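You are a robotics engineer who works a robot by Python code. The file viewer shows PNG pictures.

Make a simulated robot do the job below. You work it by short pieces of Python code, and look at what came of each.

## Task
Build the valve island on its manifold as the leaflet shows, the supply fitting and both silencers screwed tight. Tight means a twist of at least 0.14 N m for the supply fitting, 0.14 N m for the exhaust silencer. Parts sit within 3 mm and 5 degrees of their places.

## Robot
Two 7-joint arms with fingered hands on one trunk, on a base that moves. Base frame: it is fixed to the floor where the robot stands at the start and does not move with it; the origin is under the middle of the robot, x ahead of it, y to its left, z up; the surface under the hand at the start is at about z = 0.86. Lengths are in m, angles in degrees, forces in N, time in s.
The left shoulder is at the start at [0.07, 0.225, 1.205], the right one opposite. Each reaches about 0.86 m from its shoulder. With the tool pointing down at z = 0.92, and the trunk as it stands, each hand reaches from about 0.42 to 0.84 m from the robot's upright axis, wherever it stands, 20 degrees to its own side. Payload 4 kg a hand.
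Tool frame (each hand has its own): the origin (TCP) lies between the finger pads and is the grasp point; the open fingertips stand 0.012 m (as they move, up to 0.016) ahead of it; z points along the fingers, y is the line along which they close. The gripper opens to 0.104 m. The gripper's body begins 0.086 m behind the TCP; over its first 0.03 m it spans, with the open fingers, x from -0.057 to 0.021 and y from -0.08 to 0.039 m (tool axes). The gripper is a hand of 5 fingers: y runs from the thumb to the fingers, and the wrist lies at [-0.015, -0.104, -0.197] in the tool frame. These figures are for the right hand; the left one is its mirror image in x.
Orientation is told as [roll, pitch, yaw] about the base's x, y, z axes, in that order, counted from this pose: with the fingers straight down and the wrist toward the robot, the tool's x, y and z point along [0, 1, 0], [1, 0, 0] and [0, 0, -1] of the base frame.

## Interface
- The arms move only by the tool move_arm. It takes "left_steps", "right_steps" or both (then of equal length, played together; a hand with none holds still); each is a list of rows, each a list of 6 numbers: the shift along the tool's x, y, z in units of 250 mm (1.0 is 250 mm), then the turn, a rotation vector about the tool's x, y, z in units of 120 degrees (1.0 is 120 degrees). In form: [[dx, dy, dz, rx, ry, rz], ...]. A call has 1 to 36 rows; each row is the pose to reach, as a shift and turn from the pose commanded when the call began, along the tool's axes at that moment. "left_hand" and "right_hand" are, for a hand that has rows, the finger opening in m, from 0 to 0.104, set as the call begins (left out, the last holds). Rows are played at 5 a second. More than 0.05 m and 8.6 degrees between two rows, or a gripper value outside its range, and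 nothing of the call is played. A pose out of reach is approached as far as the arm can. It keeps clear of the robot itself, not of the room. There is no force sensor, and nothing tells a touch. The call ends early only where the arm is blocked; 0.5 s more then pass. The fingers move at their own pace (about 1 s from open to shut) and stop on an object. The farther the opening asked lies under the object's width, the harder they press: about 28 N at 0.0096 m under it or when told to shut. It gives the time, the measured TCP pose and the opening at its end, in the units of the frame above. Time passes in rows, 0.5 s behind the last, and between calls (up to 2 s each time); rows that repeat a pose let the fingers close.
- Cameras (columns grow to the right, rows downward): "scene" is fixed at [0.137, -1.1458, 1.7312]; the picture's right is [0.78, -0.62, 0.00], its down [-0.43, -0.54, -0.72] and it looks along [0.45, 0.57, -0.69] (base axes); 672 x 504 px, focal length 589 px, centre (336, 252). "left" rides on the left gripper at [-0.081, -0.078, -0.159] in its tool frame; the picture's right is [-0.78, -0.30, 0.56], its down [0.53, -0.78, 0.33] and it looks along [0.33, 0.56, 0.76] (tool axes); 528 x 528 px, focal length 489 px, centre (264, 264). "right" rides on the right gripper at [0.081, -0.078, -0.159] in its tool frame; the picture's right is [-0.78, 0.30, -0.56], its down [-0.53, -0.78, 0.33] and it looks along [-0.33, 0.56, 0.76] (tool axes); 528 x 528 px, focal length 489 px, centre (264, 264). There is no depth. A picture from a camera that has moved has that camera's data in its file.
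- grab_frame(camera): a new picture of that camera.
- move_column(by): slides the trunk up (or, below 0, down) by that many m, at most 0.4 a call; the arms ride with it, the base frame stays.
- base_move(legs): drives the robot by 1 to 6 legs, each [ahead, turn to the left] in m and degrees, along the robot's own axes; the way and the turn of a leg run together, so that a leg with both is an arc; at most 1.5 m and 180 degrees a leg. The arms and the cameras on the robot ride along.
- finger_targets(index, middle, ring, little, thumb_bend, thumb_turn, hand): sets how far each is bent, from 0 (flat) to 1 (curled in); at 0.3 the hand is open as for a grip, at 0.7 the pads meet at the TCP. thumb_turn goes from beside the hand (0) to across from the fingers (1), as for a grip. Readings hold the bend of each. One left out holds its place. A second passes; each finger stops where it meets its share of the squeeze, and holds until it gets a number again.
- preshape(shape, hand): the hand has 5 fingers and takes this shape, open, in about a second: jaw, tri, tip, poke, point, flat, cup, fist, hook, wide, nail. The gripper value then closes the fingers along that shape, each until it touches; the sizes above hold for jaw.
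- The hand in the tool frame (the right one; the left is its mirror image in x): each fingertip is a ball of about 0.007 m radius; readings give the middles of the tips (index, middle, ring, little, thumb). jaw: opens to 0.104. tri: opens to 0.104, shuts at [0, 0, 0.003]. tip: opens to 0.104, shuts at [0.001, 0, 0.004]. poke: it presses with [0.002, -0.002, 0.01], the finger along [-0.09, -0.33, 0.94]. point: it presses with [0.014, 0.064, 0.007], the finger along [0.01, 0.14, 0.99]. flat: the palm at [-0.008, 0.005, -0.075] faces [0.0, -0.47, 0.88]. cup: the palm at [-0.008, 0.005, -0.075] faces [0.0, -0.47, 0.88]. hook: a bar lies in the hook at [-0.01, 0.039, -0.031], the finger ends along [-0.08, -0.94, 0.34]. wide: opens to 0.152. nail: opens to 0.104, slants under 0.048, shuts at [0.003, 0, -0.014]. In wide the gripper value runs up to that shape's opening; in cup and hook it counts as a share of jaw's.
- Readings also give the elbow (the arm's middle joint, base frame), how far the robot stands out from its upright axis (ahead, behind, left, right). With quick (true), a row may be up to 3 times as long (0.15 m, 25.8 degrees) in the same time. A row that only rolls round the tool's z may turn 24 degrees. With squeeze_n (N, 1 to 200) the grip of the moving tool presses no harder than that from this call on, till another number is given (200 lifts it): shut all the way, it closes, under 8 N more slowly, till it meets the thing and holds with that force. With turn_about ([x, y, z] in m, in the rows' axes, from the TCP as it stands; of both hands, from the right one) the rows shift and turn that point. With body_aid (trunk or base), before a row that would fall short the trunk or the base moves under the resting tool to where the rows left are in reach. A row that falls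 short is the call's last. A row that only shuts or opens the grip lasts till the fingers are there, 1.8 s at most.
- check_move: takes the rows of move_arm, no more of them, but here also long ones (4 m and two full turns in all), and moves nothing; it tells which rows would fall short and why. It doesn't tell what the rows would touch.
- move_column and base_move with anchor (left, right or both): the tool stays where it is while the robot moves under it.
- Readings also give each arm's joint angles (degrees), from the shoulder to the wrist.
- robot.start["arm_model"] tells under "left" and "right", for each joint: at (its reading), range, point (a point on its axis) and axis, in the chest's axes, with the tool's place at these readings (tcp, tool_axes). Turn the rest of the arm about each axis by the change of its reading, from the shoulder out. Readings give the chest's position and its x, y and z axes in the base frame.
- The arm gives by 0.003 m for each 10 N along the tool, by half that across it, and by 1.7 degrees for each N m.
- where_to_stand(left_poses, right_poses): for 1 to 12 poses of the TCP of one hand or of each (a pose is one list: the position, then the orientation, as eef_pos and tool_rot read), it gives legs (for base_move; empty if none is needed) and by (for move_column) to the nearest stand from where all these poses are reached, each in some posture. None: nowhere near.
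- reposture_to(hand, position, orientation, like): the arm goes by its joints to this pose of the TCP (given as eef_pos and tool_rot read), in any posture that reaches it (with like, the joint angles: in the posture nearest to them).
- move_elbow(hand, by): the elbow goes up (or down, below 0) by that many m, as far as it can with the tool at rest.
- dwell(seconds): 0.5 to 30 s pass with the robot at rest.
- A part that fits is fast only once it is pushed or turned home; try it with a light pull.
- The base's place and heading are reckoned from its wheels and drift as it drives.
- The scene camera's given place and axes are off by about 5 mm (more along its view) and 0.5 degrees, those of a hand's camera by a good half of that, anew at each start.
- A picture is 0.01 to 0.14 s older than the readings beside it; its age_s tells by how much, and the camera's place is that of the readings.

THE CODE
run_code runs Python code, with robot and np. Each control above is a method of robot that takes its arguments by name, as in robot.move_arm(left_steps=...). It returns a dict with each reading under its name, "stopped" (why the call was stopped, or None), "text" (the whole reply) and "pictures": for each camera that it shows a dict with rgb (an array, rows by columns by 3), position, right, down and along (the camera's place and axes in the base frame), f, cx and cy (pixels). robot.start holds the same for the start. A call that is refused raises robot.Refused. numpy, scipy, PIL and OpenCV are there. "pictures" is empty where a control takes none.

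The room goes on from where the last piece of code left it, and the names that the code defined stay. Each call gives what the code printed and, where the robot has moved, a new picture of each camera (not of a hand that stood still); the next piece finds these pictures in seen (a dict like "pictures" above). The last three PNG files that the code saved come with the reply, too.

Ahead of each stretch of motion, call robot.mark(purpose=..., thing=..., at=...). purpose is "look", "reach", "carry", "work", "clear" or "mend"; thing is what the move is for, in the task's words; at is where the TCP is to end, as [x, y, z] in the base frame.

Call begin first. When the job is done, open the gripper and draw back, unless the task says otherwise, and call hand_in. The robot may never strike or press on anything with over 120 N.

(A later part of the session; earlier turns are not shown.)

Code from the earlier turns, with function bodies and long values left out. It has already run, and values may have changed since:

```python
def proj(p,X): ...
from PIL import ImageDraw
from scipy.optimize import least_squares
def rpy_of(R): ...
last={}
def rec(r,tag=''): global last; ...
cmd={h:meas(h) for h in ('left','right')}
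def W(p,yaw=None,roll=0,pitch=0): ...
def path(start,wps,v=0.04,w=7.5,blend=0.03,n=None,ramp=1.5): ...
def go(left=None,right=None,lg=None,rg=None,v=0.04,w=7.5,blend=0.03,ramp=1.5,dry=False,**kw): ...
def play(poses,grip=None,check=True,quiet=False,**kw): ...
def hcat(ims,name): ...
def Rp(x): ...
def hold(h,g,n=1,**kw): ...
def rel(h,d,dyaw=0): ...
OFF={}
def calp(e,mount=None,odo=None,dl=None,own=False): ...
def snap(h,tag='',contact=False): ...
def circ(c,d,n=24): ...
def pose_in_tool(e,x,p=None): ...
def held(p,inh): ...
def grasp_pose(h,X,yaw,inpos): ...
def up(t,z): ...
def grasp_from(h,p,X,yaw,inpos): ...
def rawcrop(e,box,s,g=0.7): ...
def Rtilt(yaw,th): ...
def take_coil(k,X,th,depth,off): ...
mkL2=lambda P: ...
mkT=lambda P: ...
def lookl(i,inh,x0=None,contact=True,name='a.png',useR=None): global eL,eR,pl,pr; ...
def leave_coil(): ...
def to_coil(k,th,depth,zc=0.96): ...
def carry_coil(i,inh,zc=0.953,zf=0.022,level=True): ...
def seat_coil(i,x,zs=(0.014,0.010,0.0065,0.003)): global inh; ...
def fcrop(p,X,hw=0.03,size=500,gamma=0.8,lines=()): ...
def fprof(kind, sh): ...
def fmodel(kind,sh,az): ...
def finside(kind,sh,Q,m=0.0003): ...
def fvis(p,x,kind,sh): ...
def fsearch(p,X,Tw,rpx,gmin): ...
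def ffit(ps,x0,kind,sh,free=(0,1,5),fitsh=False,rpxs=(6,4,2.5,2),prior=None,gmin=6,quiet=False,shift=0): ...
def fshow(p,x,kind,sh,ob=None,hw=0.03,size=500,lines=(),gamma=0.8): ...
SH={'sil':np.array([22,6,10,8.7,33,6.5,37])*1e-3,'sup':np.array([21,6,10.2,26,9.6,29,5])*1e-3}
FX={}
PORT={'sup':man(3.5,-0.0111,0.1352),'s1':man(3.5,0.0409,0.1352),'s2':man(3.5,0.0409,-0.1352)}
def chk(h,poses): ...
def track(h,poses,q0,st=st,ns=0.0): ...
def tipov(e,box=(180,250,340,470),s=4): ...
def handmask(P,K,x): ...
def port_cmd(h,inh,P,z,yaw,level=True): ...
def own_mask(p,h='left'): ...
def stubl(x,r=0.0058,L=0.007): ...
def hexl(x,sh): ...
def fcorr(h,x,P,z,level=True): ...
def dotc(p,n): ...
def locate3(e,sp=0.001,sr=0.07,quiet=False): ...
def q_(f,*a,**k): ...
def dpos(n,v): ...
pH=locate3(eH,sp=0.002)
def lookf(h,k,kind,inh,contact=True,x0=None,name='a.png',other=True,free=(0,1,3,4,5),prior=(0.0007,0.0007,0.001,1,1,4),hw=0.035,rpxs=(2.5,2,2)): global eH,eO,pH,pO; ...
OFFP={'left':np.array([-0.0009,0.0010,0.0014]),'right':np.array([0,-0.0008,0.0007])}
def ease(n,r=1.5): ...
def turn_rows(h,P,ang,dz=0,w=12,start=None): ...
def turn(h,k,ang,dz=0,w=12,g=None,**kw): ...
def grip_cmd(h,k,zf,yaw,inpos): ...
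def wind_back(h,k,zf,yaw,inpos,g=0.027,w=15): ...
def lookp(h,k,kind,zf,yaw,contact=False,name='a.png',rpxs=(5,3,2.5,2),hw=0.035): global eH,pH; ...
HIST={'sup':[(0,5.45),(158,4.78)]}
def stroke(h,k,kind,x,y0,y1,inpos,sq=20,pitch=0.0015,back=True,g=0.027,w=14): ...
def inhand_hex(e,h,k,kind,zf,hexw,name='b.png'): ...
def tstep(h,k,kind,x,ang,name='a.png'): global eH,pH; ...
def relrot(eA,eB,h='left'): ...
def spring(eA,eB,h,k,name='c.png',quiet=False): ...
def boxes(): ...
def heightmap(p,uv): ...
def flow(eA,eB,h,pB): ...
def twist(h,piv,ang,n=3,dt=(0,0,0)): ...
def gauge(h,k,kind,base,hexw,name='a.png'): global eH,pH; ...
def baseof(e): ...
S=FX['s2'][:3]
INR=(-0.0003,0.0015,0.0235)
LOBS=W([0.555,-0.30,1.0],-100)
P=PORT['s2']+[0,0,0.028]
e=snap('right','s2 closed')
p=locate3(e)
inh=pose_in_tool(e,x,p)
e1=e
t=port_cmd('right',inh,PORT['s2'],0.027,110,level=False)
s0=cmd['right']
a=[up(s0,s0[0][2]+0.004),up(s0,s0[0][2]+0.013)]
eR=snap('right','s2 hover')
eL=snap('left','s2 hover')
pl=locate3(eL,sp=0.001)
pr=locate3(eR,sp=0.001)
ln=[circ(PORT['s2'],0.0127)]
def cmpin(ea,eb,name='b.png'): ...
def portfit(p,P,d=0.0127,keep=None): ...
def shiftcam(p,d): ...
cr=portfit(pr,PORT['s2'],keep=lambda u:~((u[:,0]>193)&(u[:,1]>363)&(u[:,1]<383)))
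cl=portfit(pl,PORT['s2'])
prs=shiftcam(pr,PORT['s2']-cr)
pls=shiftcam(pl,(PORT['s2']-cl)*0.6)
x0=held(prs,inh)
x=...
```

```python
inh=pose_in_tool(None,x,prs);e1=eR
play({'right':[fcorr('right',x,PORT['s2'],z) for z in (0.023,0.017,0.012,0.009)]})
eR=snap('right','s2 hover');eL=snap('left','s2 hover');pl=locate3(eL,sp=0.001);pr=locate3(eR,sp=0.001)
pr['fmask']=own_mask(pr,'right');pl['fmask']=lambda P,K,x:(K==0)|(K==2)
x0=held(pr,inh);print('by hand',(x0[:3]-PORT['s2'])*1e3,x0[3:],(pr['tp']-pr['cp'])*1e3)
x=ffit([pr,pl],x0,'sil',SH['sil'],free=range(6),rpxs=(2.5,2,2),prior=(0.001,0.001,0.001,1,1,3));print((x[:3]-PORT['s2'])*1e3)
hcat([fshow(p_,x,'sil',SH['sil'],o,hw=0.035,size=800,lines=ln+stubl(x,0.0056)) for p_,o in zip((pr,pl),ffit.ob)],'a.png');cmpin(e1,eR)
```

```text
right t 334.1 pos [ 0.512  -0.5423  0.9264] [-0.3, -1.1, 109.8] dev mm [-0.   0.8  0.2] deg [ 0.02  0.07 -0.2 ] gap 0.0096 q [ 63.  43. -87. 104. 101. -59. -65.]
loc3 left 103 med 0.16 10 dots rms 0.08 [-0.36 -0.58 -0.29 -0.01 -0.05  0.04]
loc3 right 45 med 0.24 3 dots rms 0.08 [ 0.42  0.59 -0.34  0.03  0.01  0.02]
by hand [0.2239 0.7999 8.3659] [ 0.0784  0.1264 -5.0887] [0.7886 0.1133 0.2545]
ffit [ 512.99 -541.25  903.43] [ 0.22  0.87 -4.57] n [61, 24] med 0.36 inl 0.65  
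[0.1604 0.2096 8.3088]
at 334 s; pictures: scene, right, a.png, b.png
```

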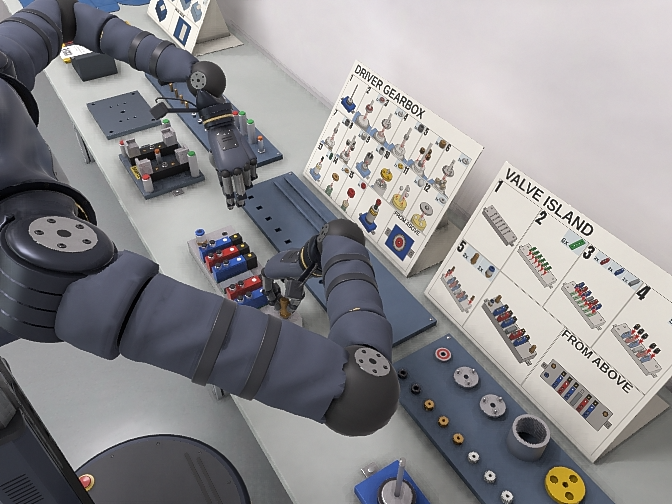

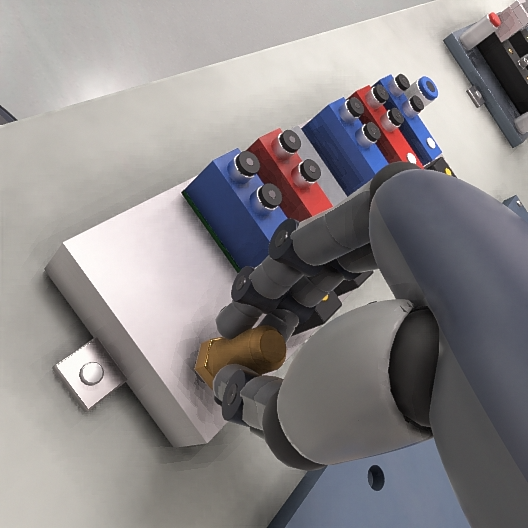

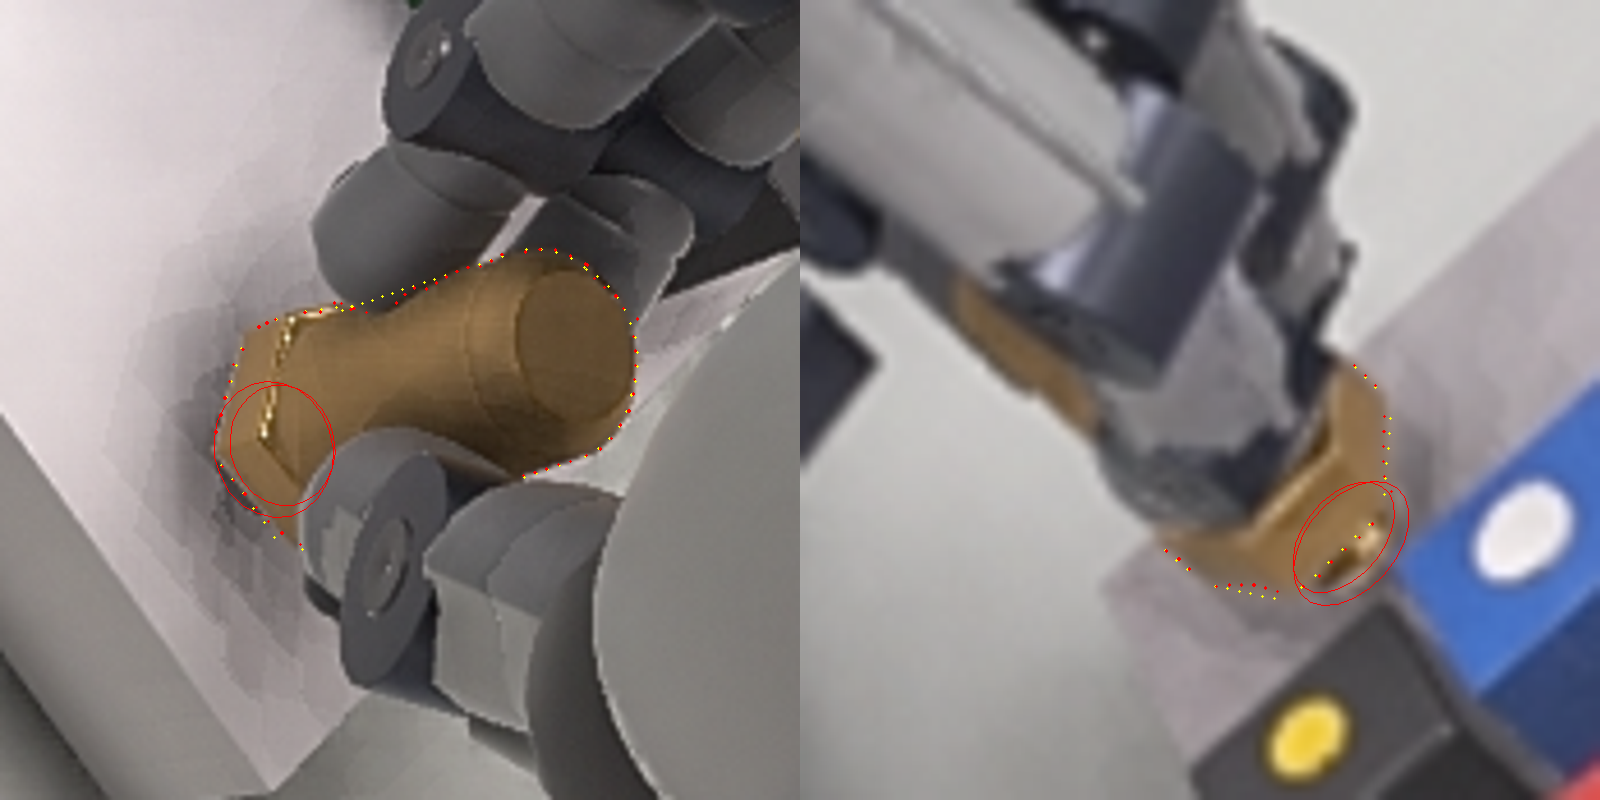

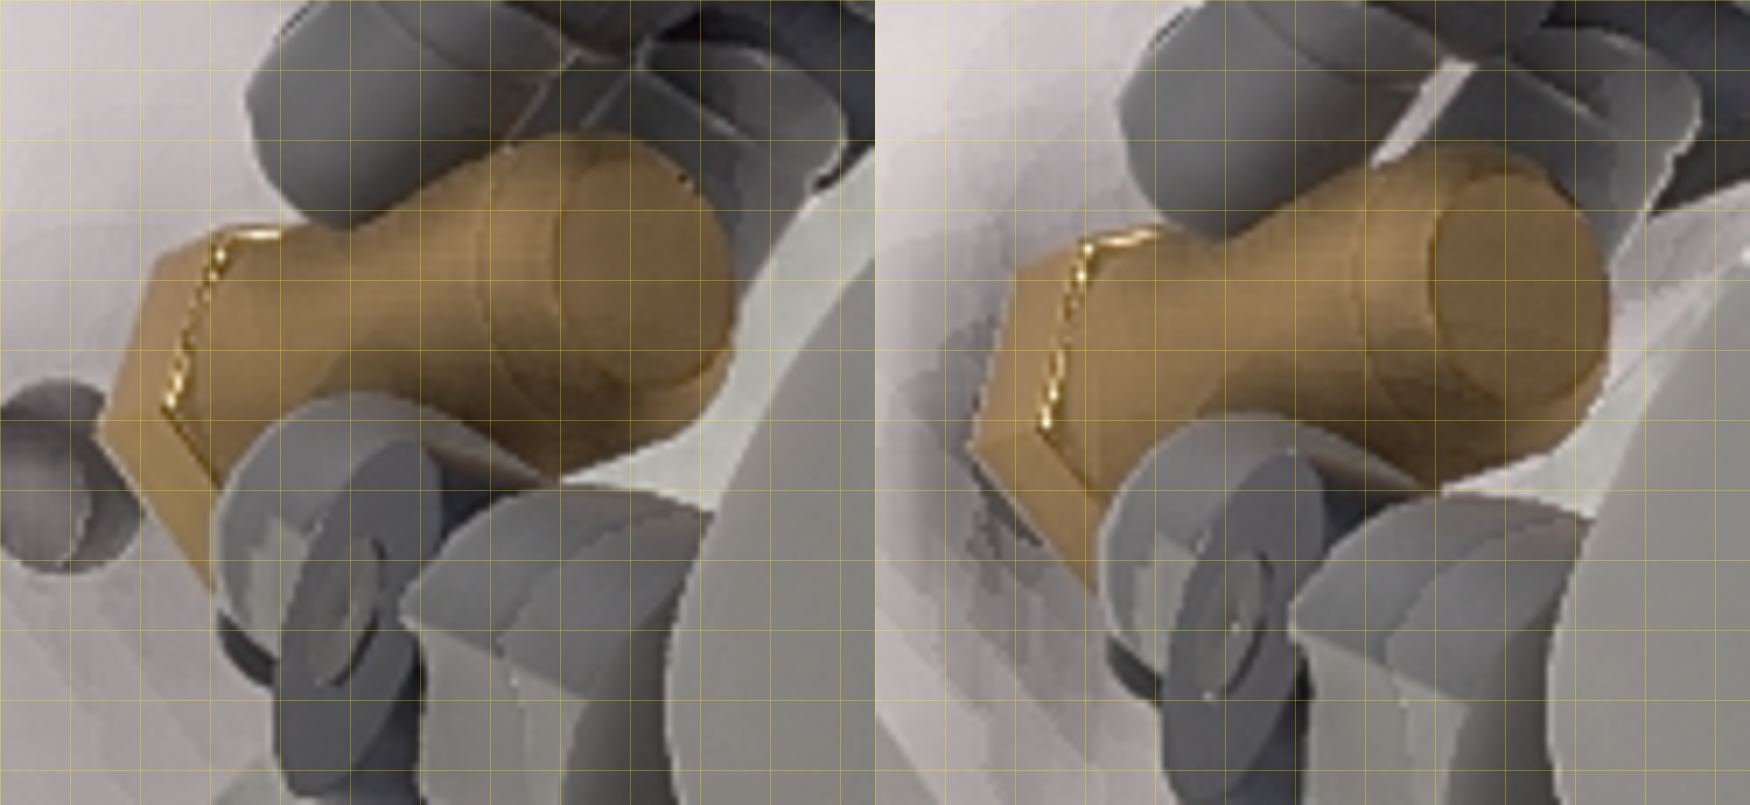

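```python
inh=pose_in_tool(None,x,pr);e1=eR
play({'right':[rel('right',[-0.0001,-0.0001,z]) for z in (-0.0022,-0.0046)]})
x=lookf('right','s2','sil',inh);cmpin(e1,eH)
```

```text
right t 335.0 pos [ 0.5124 -0.5431  0.9232] [-0.3, -1.1, 109.8] dev mm [0.5 0.1 1.6] deg [ 0.02  0.07 -0.2 ] gap 0.0097 q [ 62.  43. -88. 104. 101. -59. -66.]
loc3 right 39 med 0.20 3 dots rms 0.08 [-0.09  0.61  0.01  0.03 -0.01  0.01]
ffit [ 513.05 -541.7   900.77] [ 0.07 -0.51 -2.54] n [60] med 0.33 inl 0.65  
foot [ 0.22 -0.25  5.66] [ 0.1 -0.5 -2.5] by hand [-0.14 -0.22  5.66] [ 0.2  0.8 -4.6] true-cmd [ 0.55 -0.2   2.2 ] gap 0.0097
loc3 left 97 med 0.21 10 dots rms 0.07 [-0.84 -0.66 -0.18  0.01 -0.03 -0.03]
at 335 s; pictures: scene, a.png, b.png
```

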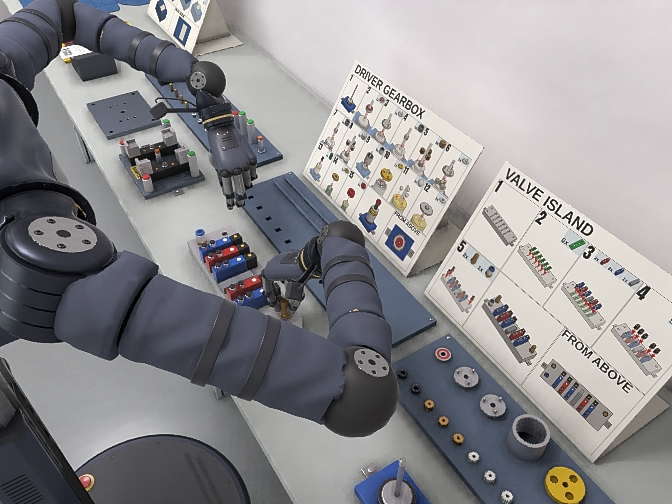

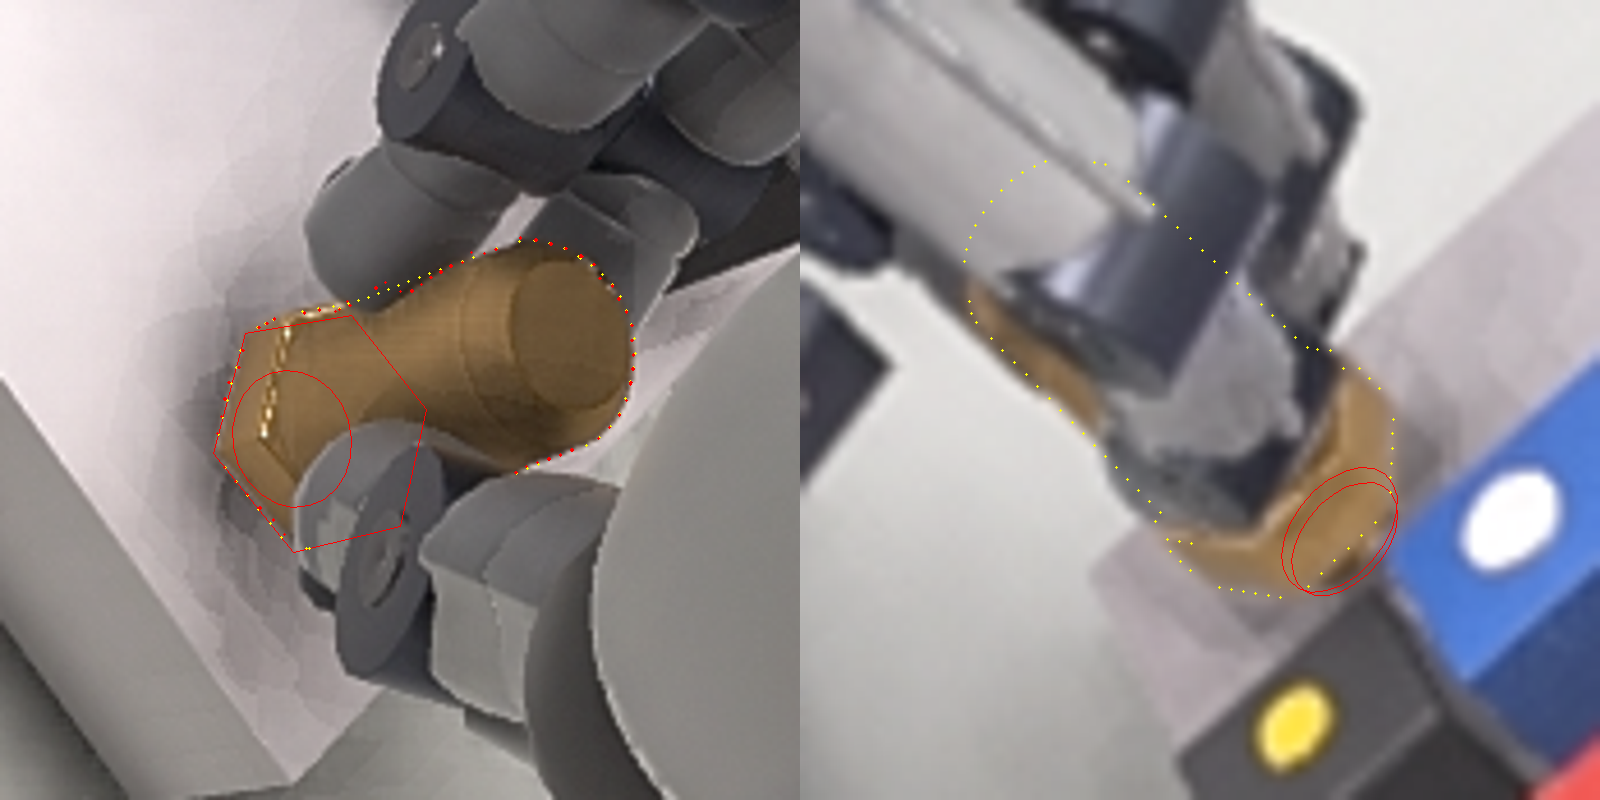

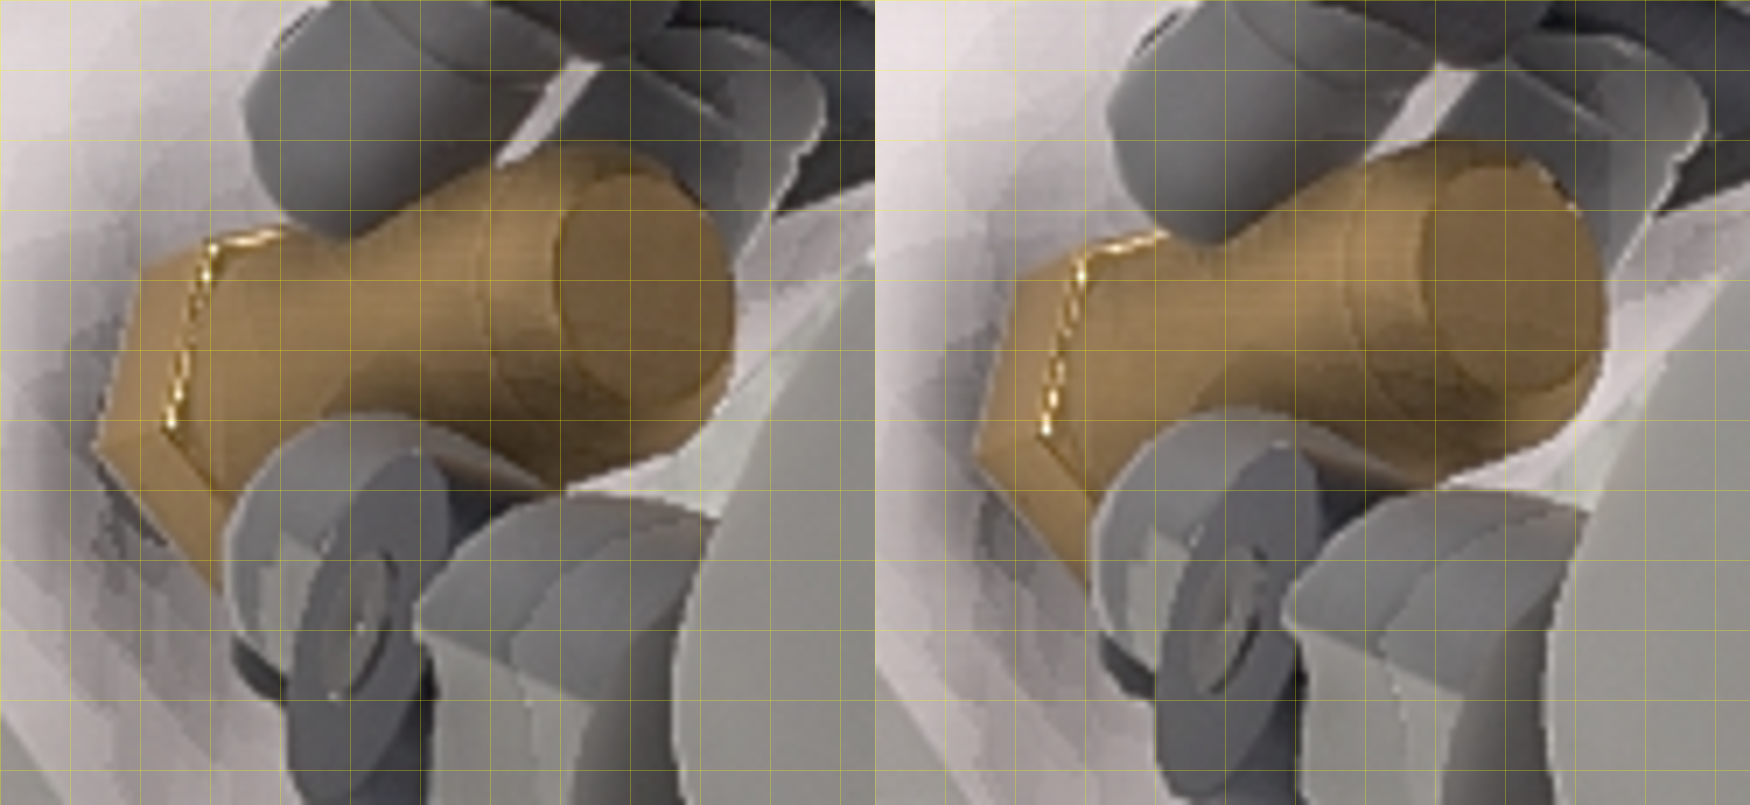

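```python
OFFP['right']=np.array([0.0004,-0.0004,0.0007])
robot.mark(purpose='work',thing='exhaust silencer',at=list(map(float,cmd['right'][0])))
x=ffit([pH],np.r_[PORT['s2']+[0,0,0.0055],0,0,-2.5],'sil',SH['sil'],free=(0,1,2,5),rpxs=(3,2,2),prior=(0.0002,0.0002,0.01,1,1,30));HIST['s2']=[(0,(x[2]-PORT['s2'][2])*1e3)];print(HIST['s2'])
turn('right','s2',-64,dz=-0.0003,w=12)
INS2=(-0.0003,0.0012,0.0225)
wind_back('right','s2',0.0052,222,INS2,g=0.026,w=18)
y=lookp('right','s2','sil',0.0052,x[5]-64,hw=0.04);print(last['right_fingertips'])
eL=snap('left','s2 port');pl=locate3(eL);yl=ffit([pl],np.r_[PORT['s2']+[0,0,0.0052],0,0,y[5]],'sil',SH['sil'],free=(2,5),rpxs=(3,2,2));print((yl[2]-PORT['s2'][2])*1e3)
fshow(pl,yl,'sil',SH['sil'],ffit.ob[0],hw=0.04,size=800).save('b.png')
```

```text
ffit [ 512.93 -541.41  900.32] [0.   0.   1.27] n [62] med 0.35 inl 0.71  
[(0, np.float64(5.2067296456351775))]
right t 336.9 pos [ 0.5104 -0.5413  0.9229] [-0.3, -1.1, 45.9] dev mm [0.1 0.3 1.6] deg [ 0.07  0.01 -0.1 ] gap 0.0097 q [ 47.  50. -81. 126.  36. -52.  30.]
right t 340.8 pos [ 0.5138 -0.5401  0.9226] [-0.2, 0.0, -138.1] dev mm [0.3 0.4 0.5] deg [ 0.15  0.13 -0.1 ] gap 0.0255 q [  77.   12. -106.   89.   96. -103. -148.]
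loc3 right 19 med 0.25 0 dots rms 0.00 [-0.93 -1.3   0.67 -0.01  0.   -0.02]
ffit [ 512.83 -541.66  898.39] [  0.    0.  -48.1] n [34] med 0.66 inl 0.35  
foot [-0.01 -0.2   3.27] hex -48.1 in hand [-0.52 -0.31 25.13] hex-hand -29.9 true-cmd [-0.52 -1.85  1.4 ] yaw dev -0.17
[[0.009, 0.0203, 0.004], [-0.0085, 0.0199, 0.0039], [-0.0252, -0.0071, -0.0565], [-0.0365, -0.0086, -0.0617], [0.0003, -0.0212, 0.0032]]
loc3 left 91 med 0.17 10 dots rms 0.07 [-0.59 -0.47 -0.25 -0.03 -0.06 -0.02]
ffit [ 512.83 -541.46  900.2 ] [  0.    0.  -60.7] n [81] med 0.29 inl 0.79  
5.078167686311974
at 341 s; pictures: scene, right, a.png, b.png
```

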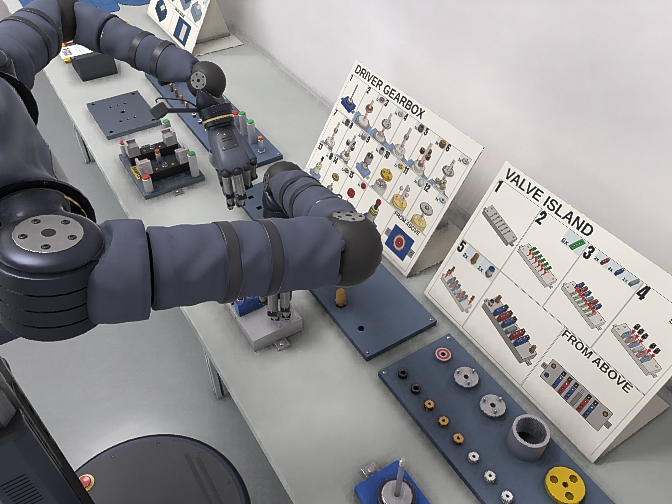

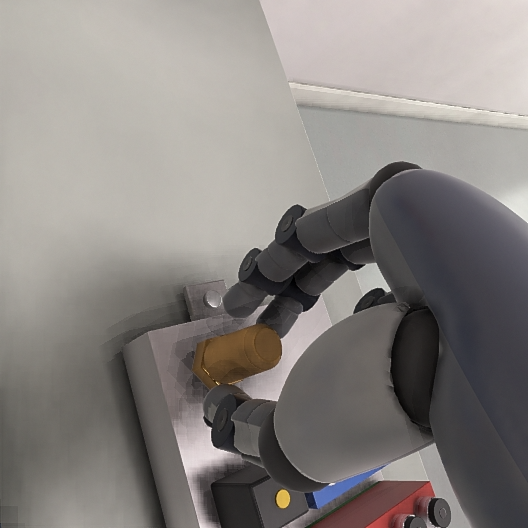

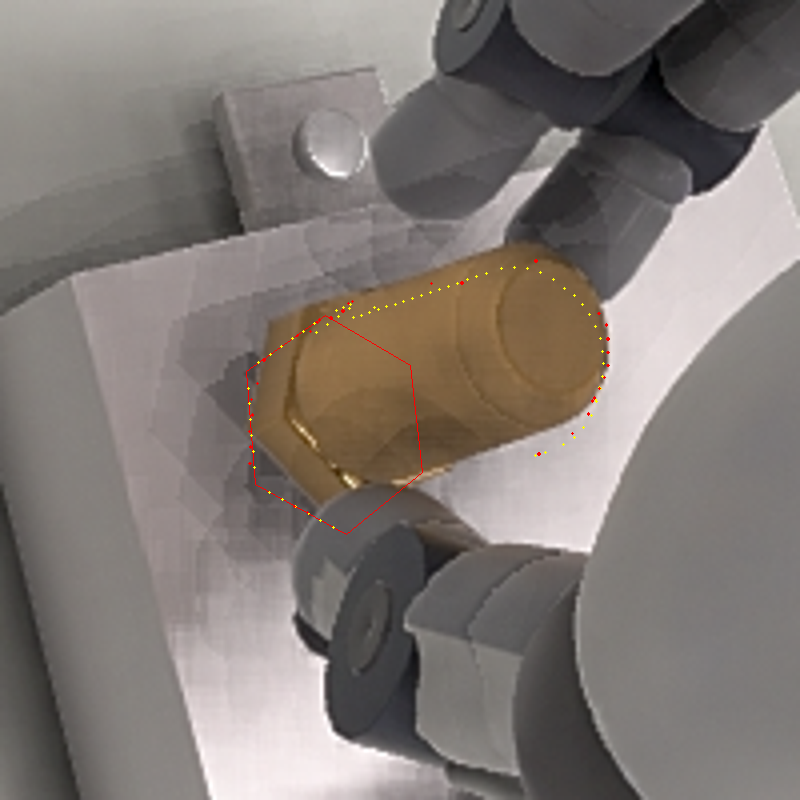

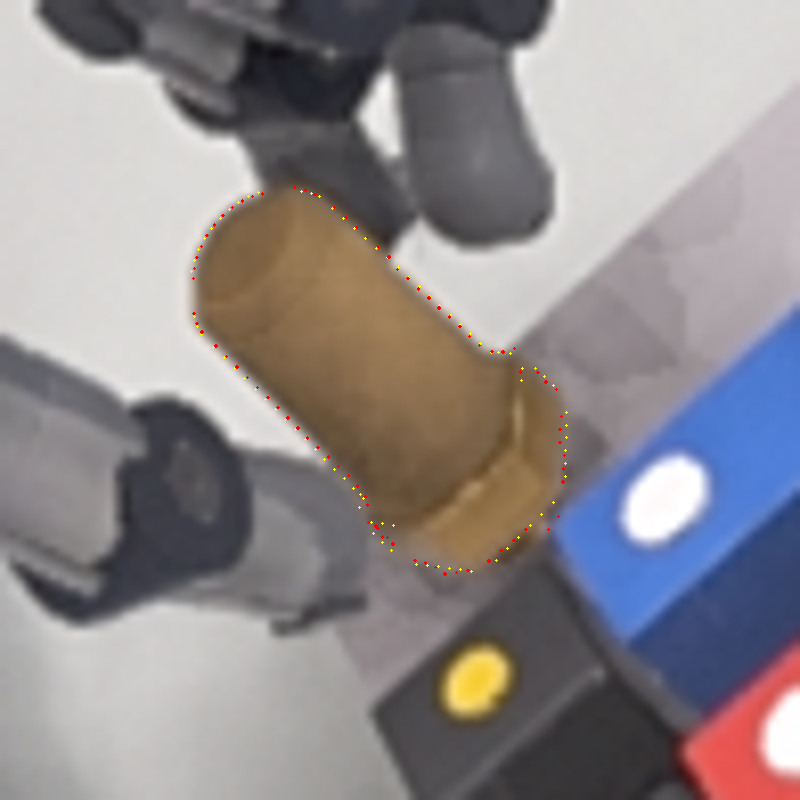

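```python
def looko(h,k,kind,zf,hexw,name='b.png',mask=None):
    o='right' if h=='left' else 'left'
    e=snap(o,k+' port');p=q_(locate3,e)
    if mask: p['fmask']=mask
    y=ffit([p],np.r_[PORT[k]+[0,0,zf],0,0,hexw],kind,SH[kind],free=(2,5),rpxs=(3,2,2),quiet=True);ob=ffit.ob[0]
    im1=fshow(p,y,kind,SH[kind],ob,hw=0.035,size=700,lines=hexl(y,SH[kind])[:1])
    e=snap(h,k+' port');q=calp(e);q['fmask']=own_mask(q,h)
    z=ffit([q],y,kind,SH[kind],free=(0,1),rpxs=(7,5,3),quiet=True);z=ffit([q],z,kind,SH[kind],free=(0,1,5),rpxs=(3,2,2),quiet=True)
    hcat([im1,fshow(q,z,kind,SH[kind],ffit.ob[0],hw=0.035,size=700,lines=hexl(z,SH[kind])[:1])],name)
    print('height %.2f'%((y[2]-PORT[k][2])*1e3),'hex other %.1f own %.1f (expected %.1f)'%(y[5],z[5],hexw),'in hand',np.round(pose_in_tool(None,z,q)[0]*1e3,1))
    y[5]=z[5];return y
def stroke2(h,k,kind,x,y0,y1,inpos,sq=20,g=0.026,look=None):
    ya=rpy_of(cmd[h][1])[2];ang=-((ya-y1)%360);dz=0.00175*ang/360
    hold(h,0,n=1,squeeze_n=sq,quiet=True)
    turn(h,k,ang,dz=dz-0.0005,w=14)
    print('   gap',last[h+'_finger_gap'],'tips',last[h+'_fingertips'][0],last[h+'_fingertips'][1],last[h+'_fingertips'][4])
    zf=max(0,x[2]-PORT[k][2]+dz)
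    wind_back(h,k,zf,y0,inpos,g=g,w=18)
    y=(look or looko)(h,k,kind,zf,x[5]+ang);HIST[k].append((HIST[k][-1][0]+x[5]-y[5],(y[2]-PORT[k][2])*1e3));return y
x=looko('right','s2','sil',0.0051,-61);HIST['s2'].append((62,(x[2]-PORT['s2'][2])*1e3))
x=stroke2('right','s2','sil',x,222,45,INS2)
x=stroke2('right','s2','sil',x,222,45,INS2)
print(np.round(HIST['s2'],2))
```

```text
height 5.08 hex other -61.4 own -65.9 (expected -61.0) in hand [ 1.1  0.8 22.6]
right t 345.8 pos [ 0.5125 -0.5419  0.9207] [0.3, 0.0, 44.7] dev mm [ 1.1 -0.2 -0.1] deg [ 0.21  0.21 -0.3 ] gap 0.0079 q [ 55.  50. -89. 126.  35. -50.  36.]
   gap 0.0079 tips [0.0108, 0.0089, 0.0042] [-0.0089, 0.0112, 0.0039] [-0.0007, -0.012, 0.0019]
right t 349.6 pos [ 0.5136 -0.5392  0.9212] [-0.1, 0.1, -137.9] dev mm [0.1 1.3 0.1] deg [ 0.14 -0.01  0.1 ] gap 0.0274 q [  80.   11. -111.   89.  100.  -99. -148.]
height 4.16 hex other -230.9 own -239.4 (expected -242.9) in hand [ 1.   1.8 22.7]
right t 354.6 pos [ 0.5125 -0.542   0.9206] [0.4, -0.5, 44.5] dev mm [ 1.1 -0.3  0.8] deg [ 0.64 -0.07 -0.5 ] gap 0.0069 q [ 60.  50. -96. 126.  34. -47.  41.]
   gap 0.0069 tips [0.0089, 0.0105, 0.0043] [-0.0087, 0.0108, 0.0037] [-0.001, -0.0131, 0.0028]
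right t 358.7 pos [ 0.513  -0.541   0.9202] [0.2, 0.1, -138.1] dev mm [-0.5 -0.5 -0. ] deg [-0.08 -0.21 -0.1 ] gap 0.0256 q [  82.   10. -114.   89.  102.  -96. -149.]
height 3.27 hex other -406.7 own -413.6 (expected -416.4) in hand [ 0.9  0.6 22.5]
[[  0.     5.21]
 [ 62.     5.08]
 [235.52   4.16]
 [409.72   3.27]]
at 359 s; pictures: scene, b.png
```

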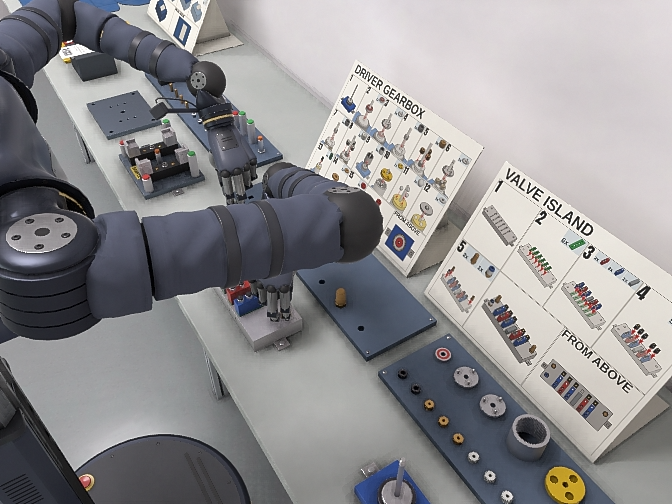

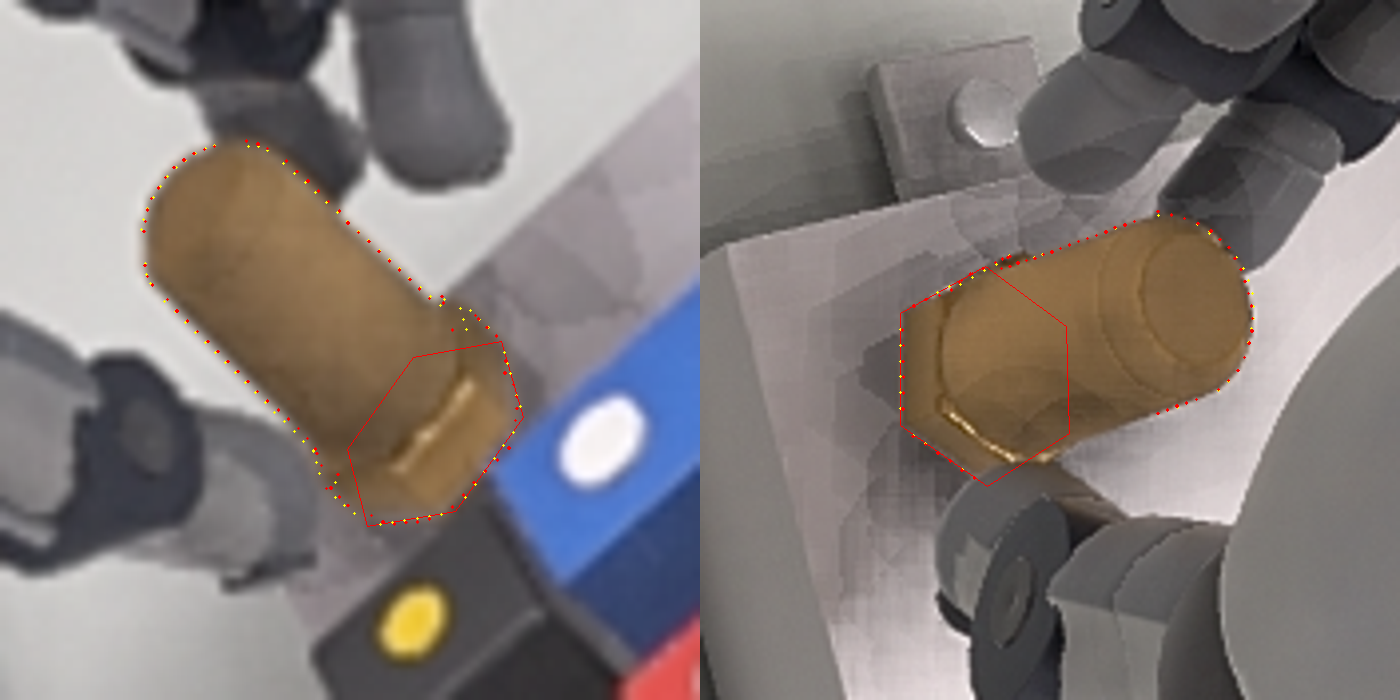

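```python
x=stroke2('right','s2','sil',x,222,45,INS2)
x=stroke2('right','s2','sil',x,222,45,INS2)
print(np.round(HIST['s2'],2))
```

```text
right t 363.7 pos [ 0.5135 -0.5434  0.9204] [0.0, -0.5, 44.6] dev mm [ 2.1 -1.7  1.5] deg [ 0.35 -0.35 -0.4 ] gap 0.0058 q [ 62.  50. -98. 125.  32. -47.  42.]
   gap 0.0058 tips [0.0101, 0.0082, 0.0042] [-0.008, 0.011, 0.0043] [-0.0008, -0.0135, 0.0028]
right t 367.6 pos [ 0.5135 -0.5397  0.9204] [-0.1, 0.0, -138.0] dev mm [-0.   0.8  1.1] deg [0.07 0.07 0.  ] gap 0.0279 q [  82.   10. -114.   89.  102.  -96. -149.]
height 2.45 hex other -582.2 own -581.5 (expected -590.6) in hand [ 1.5  1.8 22.6]
right t 372.5 pos [ 0.5129 -0.5431  0.9199] [0.4, -0.2, 44.7] dev mm [ 1.5 -1.4  1.9] deg [ 0.42  0.14 -0.3 ] gap 0.0089 q [ 62.  50. -98. 125.  33. -47.  42.]
   gap 0.0089 tips [0.0075, 0.0109, 0.0041] [-0.0102, 0.009, 0.0031] [-0.0015, -0.0117, 0.0025]
right t 376.5 pos [ 0.5147 -0.5408  0.9183] [-0.3, 0.1, -138.0] dev mm [ 1.2 -0.3 -0.2] deg [0.29 0.13 0.  ] gap 0.0249 q [  82.   10. -114.   89.  102.  -96. -149.]
height 1.70 hex other -749.3 own -747.2 (expected -758.5) in hand [ 1.   1.5 22.4]
[[  0.     5.21]
 [ 62.     5.08]
 [235.52   4.16]
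 [409.72   3.27]
 [577.58   2.45]
 [743.35   1.7 ]]
at 377 s; pictures: scene, b.png
```

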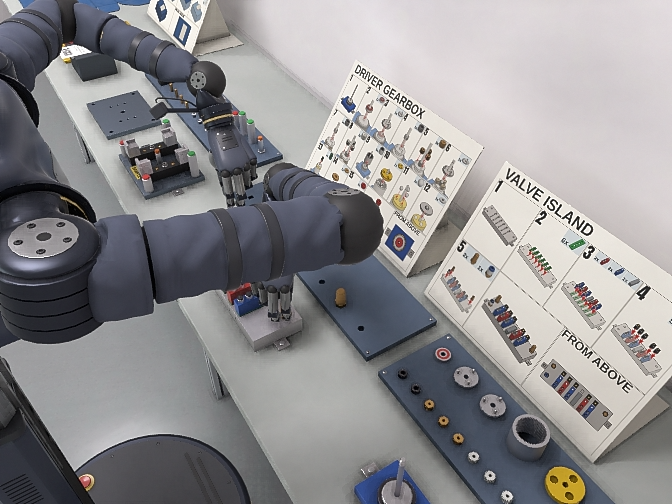

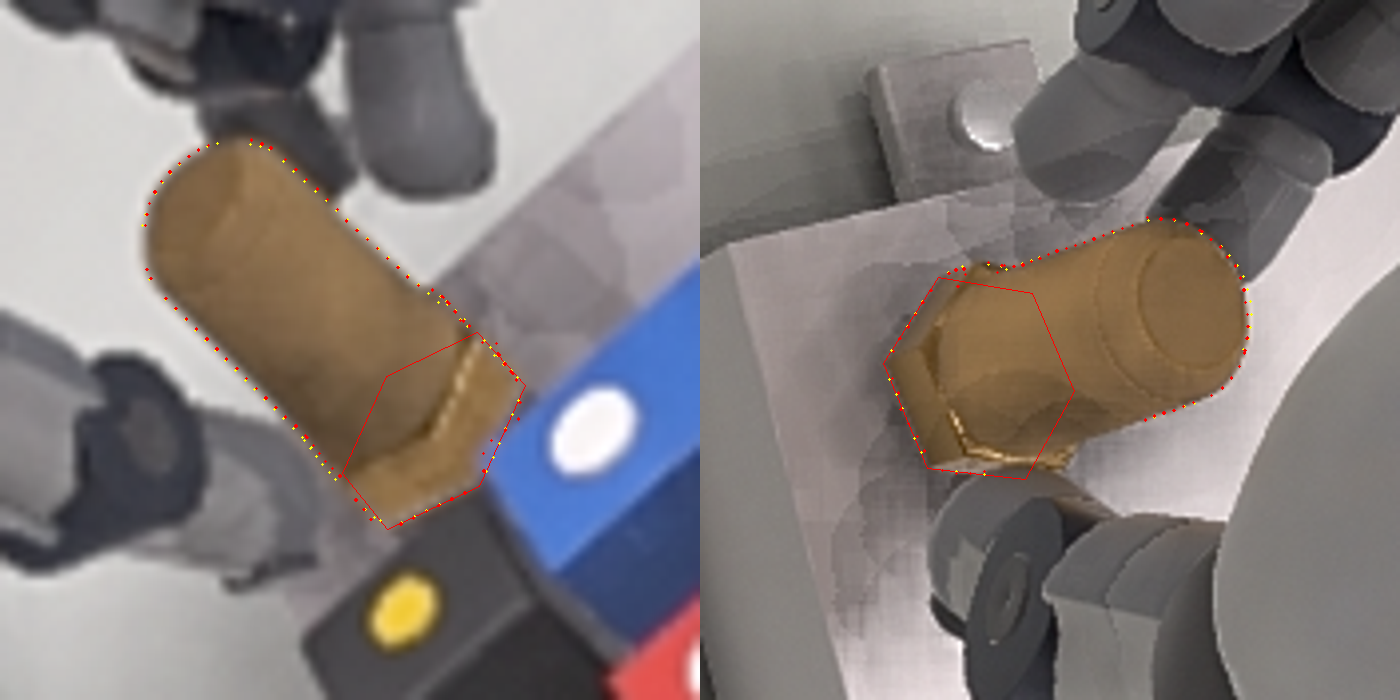

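```python
x=stroke2('right','s2','sil',x,222,45,INS2)
print(np.round(HIST['s2'],2))
```

```text
right t 381.1 pos [ 0.512  -0.5431  0.9193] [0.2, 0.0, 44.6] dev mm [ 0.6 -1.4  2.2] deg [ 0.14  0.14 -0.4 ] gap 0.0084 q [ 60.  50. -96. 126.  34. -48.  41.]
   gap 0.0084 tips [0.0089, 0.0118, 0.003] [-0.0093, 0.0117, 0.0037] [-0.002, -0.0113, 0.0031]
right t 385.1 pos [ 0.514  -0.5415  0.9184] [-0.2, 0.0, -137.8] dev mm [ 0.5 -1.   0.6] deg [0.15 0.13 0.2 ] gap 0.0266 q [  81.   10. -114.   88.  101.  -96. -149.]
height 0.90 hex other -919.8 own -919.1 (expected -924.2) in hand [-0.   1.9 22.7]
[[  0.     5.21]
 [ 62.     5.08]
 [235.52   4.16]
 [409.72   3.27]
 [577.58   2.45]
 [743.35   1.7 ]
 [915.23   0.9 ]]
at 385 s; pictures: scene, b.png
```

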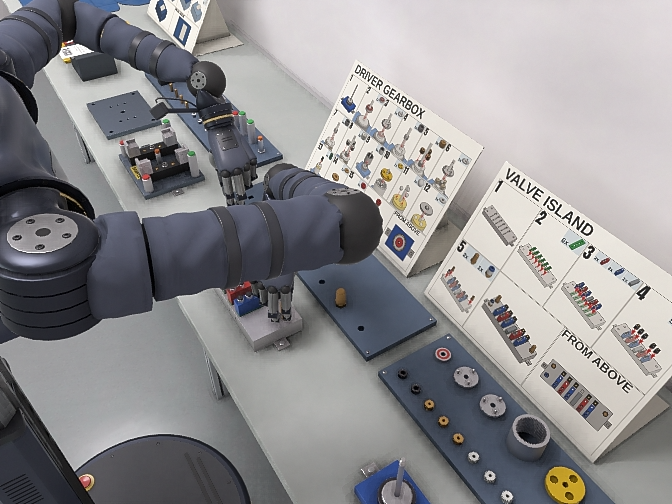

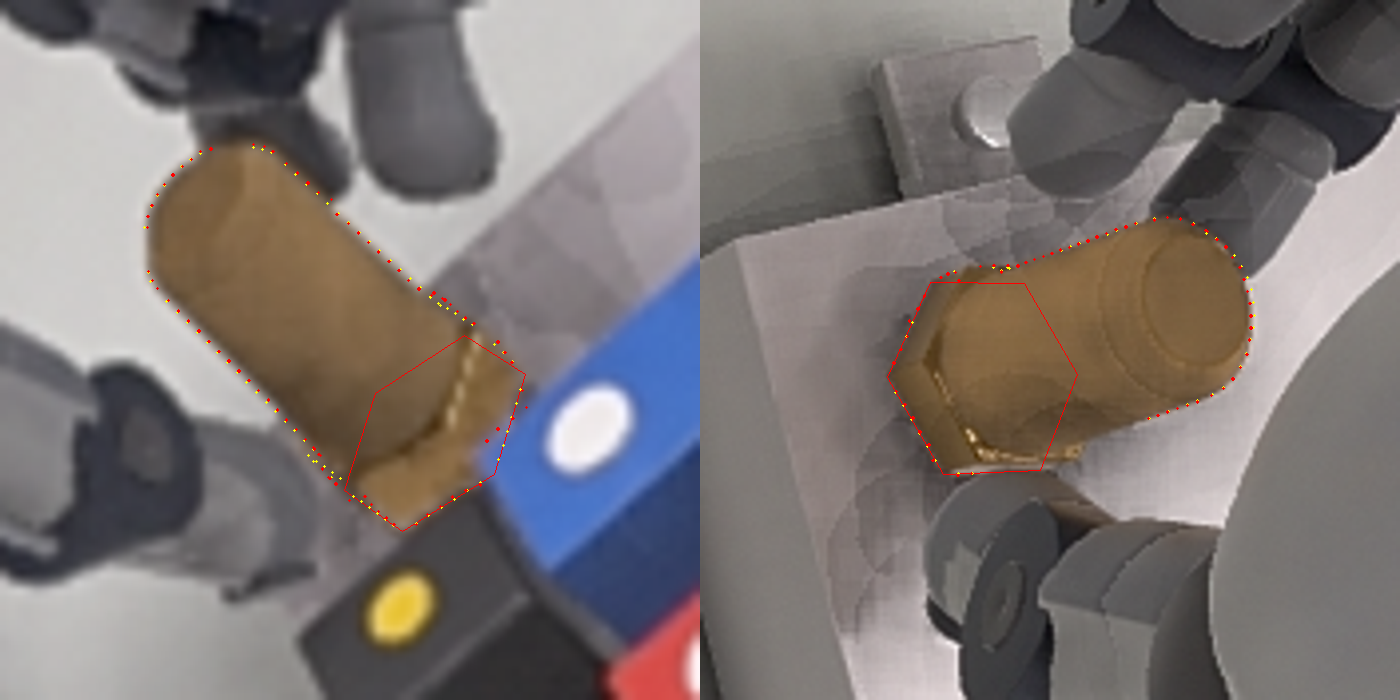

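```python
hold('right',0,n=1,squeeze_n=200)
def tstep(h,k,kind,x,ang,name='a.png',w=12):
    turn(h,k,ang,dz=0.00175*ang/360,w=w,quiet=True)
    zf=max(0.0003,x[2]-PORT[k][2]+0.00175*ang/360)
    global eH,pH
    eH=snap(h,k+' tight',True);pH=locate3(eH,sp=0.002,sr=0.1);pH['fmask']=own_mask(pH,h)
    y=ffit([pH],np.r_[PORT[k]+[0,0,zf],0,0,x[5]+ang],kind,SH[kind],free=(0,1),rpxs=(4,2.5),quiet=True);best=None
    for d in (0,12,24,36,48):
        y1=y.copy();y1[5]+=d;y1=ffit([pH],y1,kind,SH[kind],free=(0,1,5),rpxs=(3,2,2),quiet=True,prior=(0.0004,0.0004,1,1,1,40));ob=ffit.ob[0]
        P_,T_,K_=fmodel(kind,SH[kind],ob[0]);m=K_[ob[1]]<=2;X=P_[ob[1]][m]@Rp(y1).T+y1[:3];sc=np.exp(-0.5*(np.linalg.norm(proj(pH,X)-ob[2][m],axis=1)/0.7)**2).sum()
        if best is None or sc>best[0]: best=(sc,y1,ob)
    sc,y,ob=best;y[5]=x[5]+ang+(y[5]-x[5]-ang+10)%60-10
    yc=rpy_of(eH['cR'])[2];w180=lambda a:(a+180)%360-180
    print('hand %.1f'%yc,'hex %.1f moved %.1f of %.1f'%(y[5],y[5]-x[5],ang),'score %.1f'%sc,'xy',np.round((y[:2]-PORT[k][:2])*1e3,2),'yaw dev cam %.2f read %.2f'%(w180(rpy_of(pH['tR'])[2]-yc),w180(last[h+'_tool_rot'][2]-yc)),'gap',last[h+'_finger_gap'],last[h+'_fingertips'][0],last[h+'_fingertips'][1],last[h+'_fingertips'][4])
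    fshow(pH,y,kind,SH[kind],ob,hw=0.035,size=800,lines=hexl(y,SH[kind])[:1]).save(name);return y
x=tstep('right','s2','sil',x,-125,'a.png')
```

```text
right t 386.4 pos [ 0.5143 -0.5413  0.9183] [-0.1, 0.1, -138.1] dev mm [ 0.8 -0.8  0.5] deg [ 0.14 -0.01 -0.1 ] gap 0.0107 q [  81.   10. -114.   88.  101.  -96. -149.]
loc3 right 37 med 0.21 8 dots rms 0.17 [-1.39  0.86 -0.48 -0.01  0.06  0.16]
hand 97.0 hex -1044.7 moved -125.6 of -125.0 score 19.0 xy [0.16 0.05] yaw dev cam -0.57 read -0.80 gap 0.0056 [0.0093, 0.0156, 0.0047] [-0.0106, -0.0007, -0.0022] [0.0055, -0.0092, 0.0021]
at 389 s; pictures: scene, right, a.png
```

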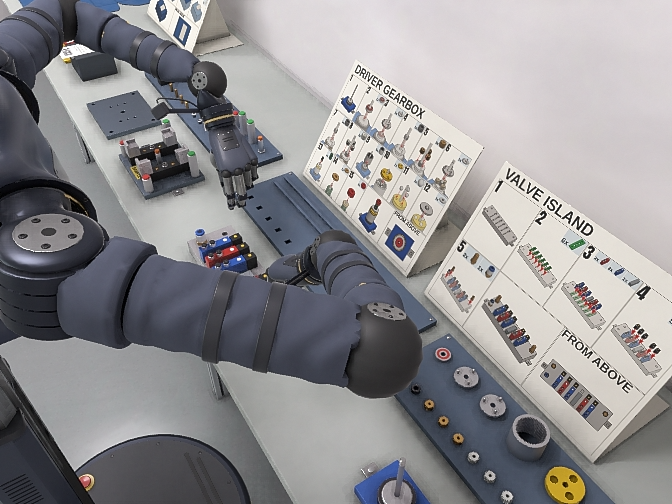

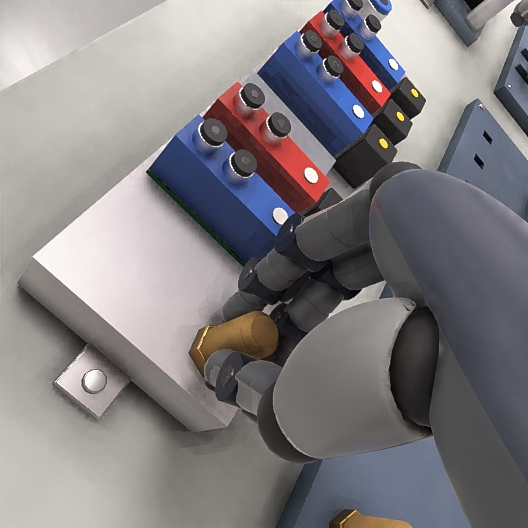

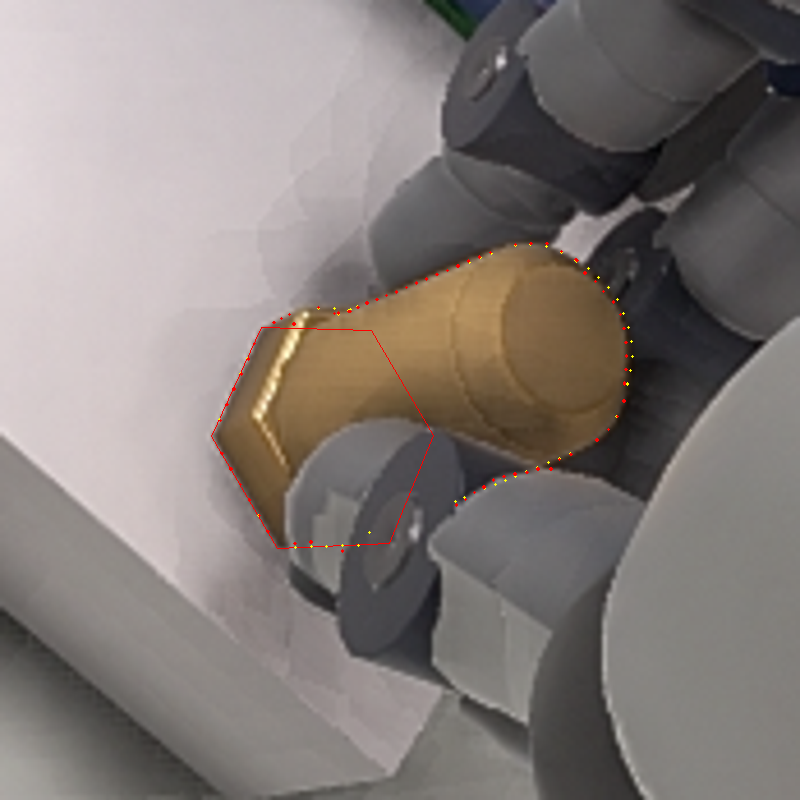

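```python
eA=eH;print((pH['tp']-pH['cp'])*1e3)
hold('right',0.027,n=3)
eB=snap('right','s2 released');spring(eA,eB,'right','s2')
y=lookp('right','s2','sil',0.0004,x[5],hw=0.04);print(last['right_fingertips'])
e=snap('left','s2 port');p=locate3(e);p['fmask']=lambda P,K,x:(K>=3)&(P[:,2]>0.03)
fshow(p,y,'sil',SH['sil'],hw=0.035,size=700).save('b.png')
```

```text
[ 4.8993 -3.2942  0.9603]
right t 391.2 pos [ 0.5129 -0.5425  0.9177] [0.1, 0.2, 96.7] dev mm [ 0.6 -0.2  0.6] deg [-0.21  0.08 -0.3 ] gap 0.0244 q [  78.   43. -111.  108.  103.  -38.  -52.]
shift mm [ 4.15 -2.76  0.19] turn deg [ 0.154  0.082 -0.475] +-0.012 (read [ 6.   -3.7   1.    0.41 -0.05 -0.5 ] ) n 125 inl 80 force tool [25.3 21.6  0.6] twist clockwise -0.246 N m
loc3 right 44 med 0.24 7 dots rms 0.06 [-0.02  0.26  0.26  0.1  -0.04  0.14]
ffit [ 512.86 -541.48  895.58] [    0.       0.   -1045.89] n [64] med 0.18 inl 0.77  
foot [ 0.03 -0.02  0.46] hex -1045.9 in hand [-0.07  1.33 22.36] hex-hand -2.7 true-cmd [ 0.66 -0.5   0.79] yaw dev -0.14
[[0.0088, 0.0213, 0.004], [-0.0091, 0.0213, 0.0052], [-0.0254, -0.0061, -0.056], [-0.037, -0.0079, -0.0621], [0.0011, -0.021, 0.0027]]
loc3 left 97 med 0.21 10 dots rms 0.10 [-0.33 -1.03 -0.08 -0.03 -0.06  0.03]
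at 391 s; pictures: scene, right, c.png, a.png, b.png
```

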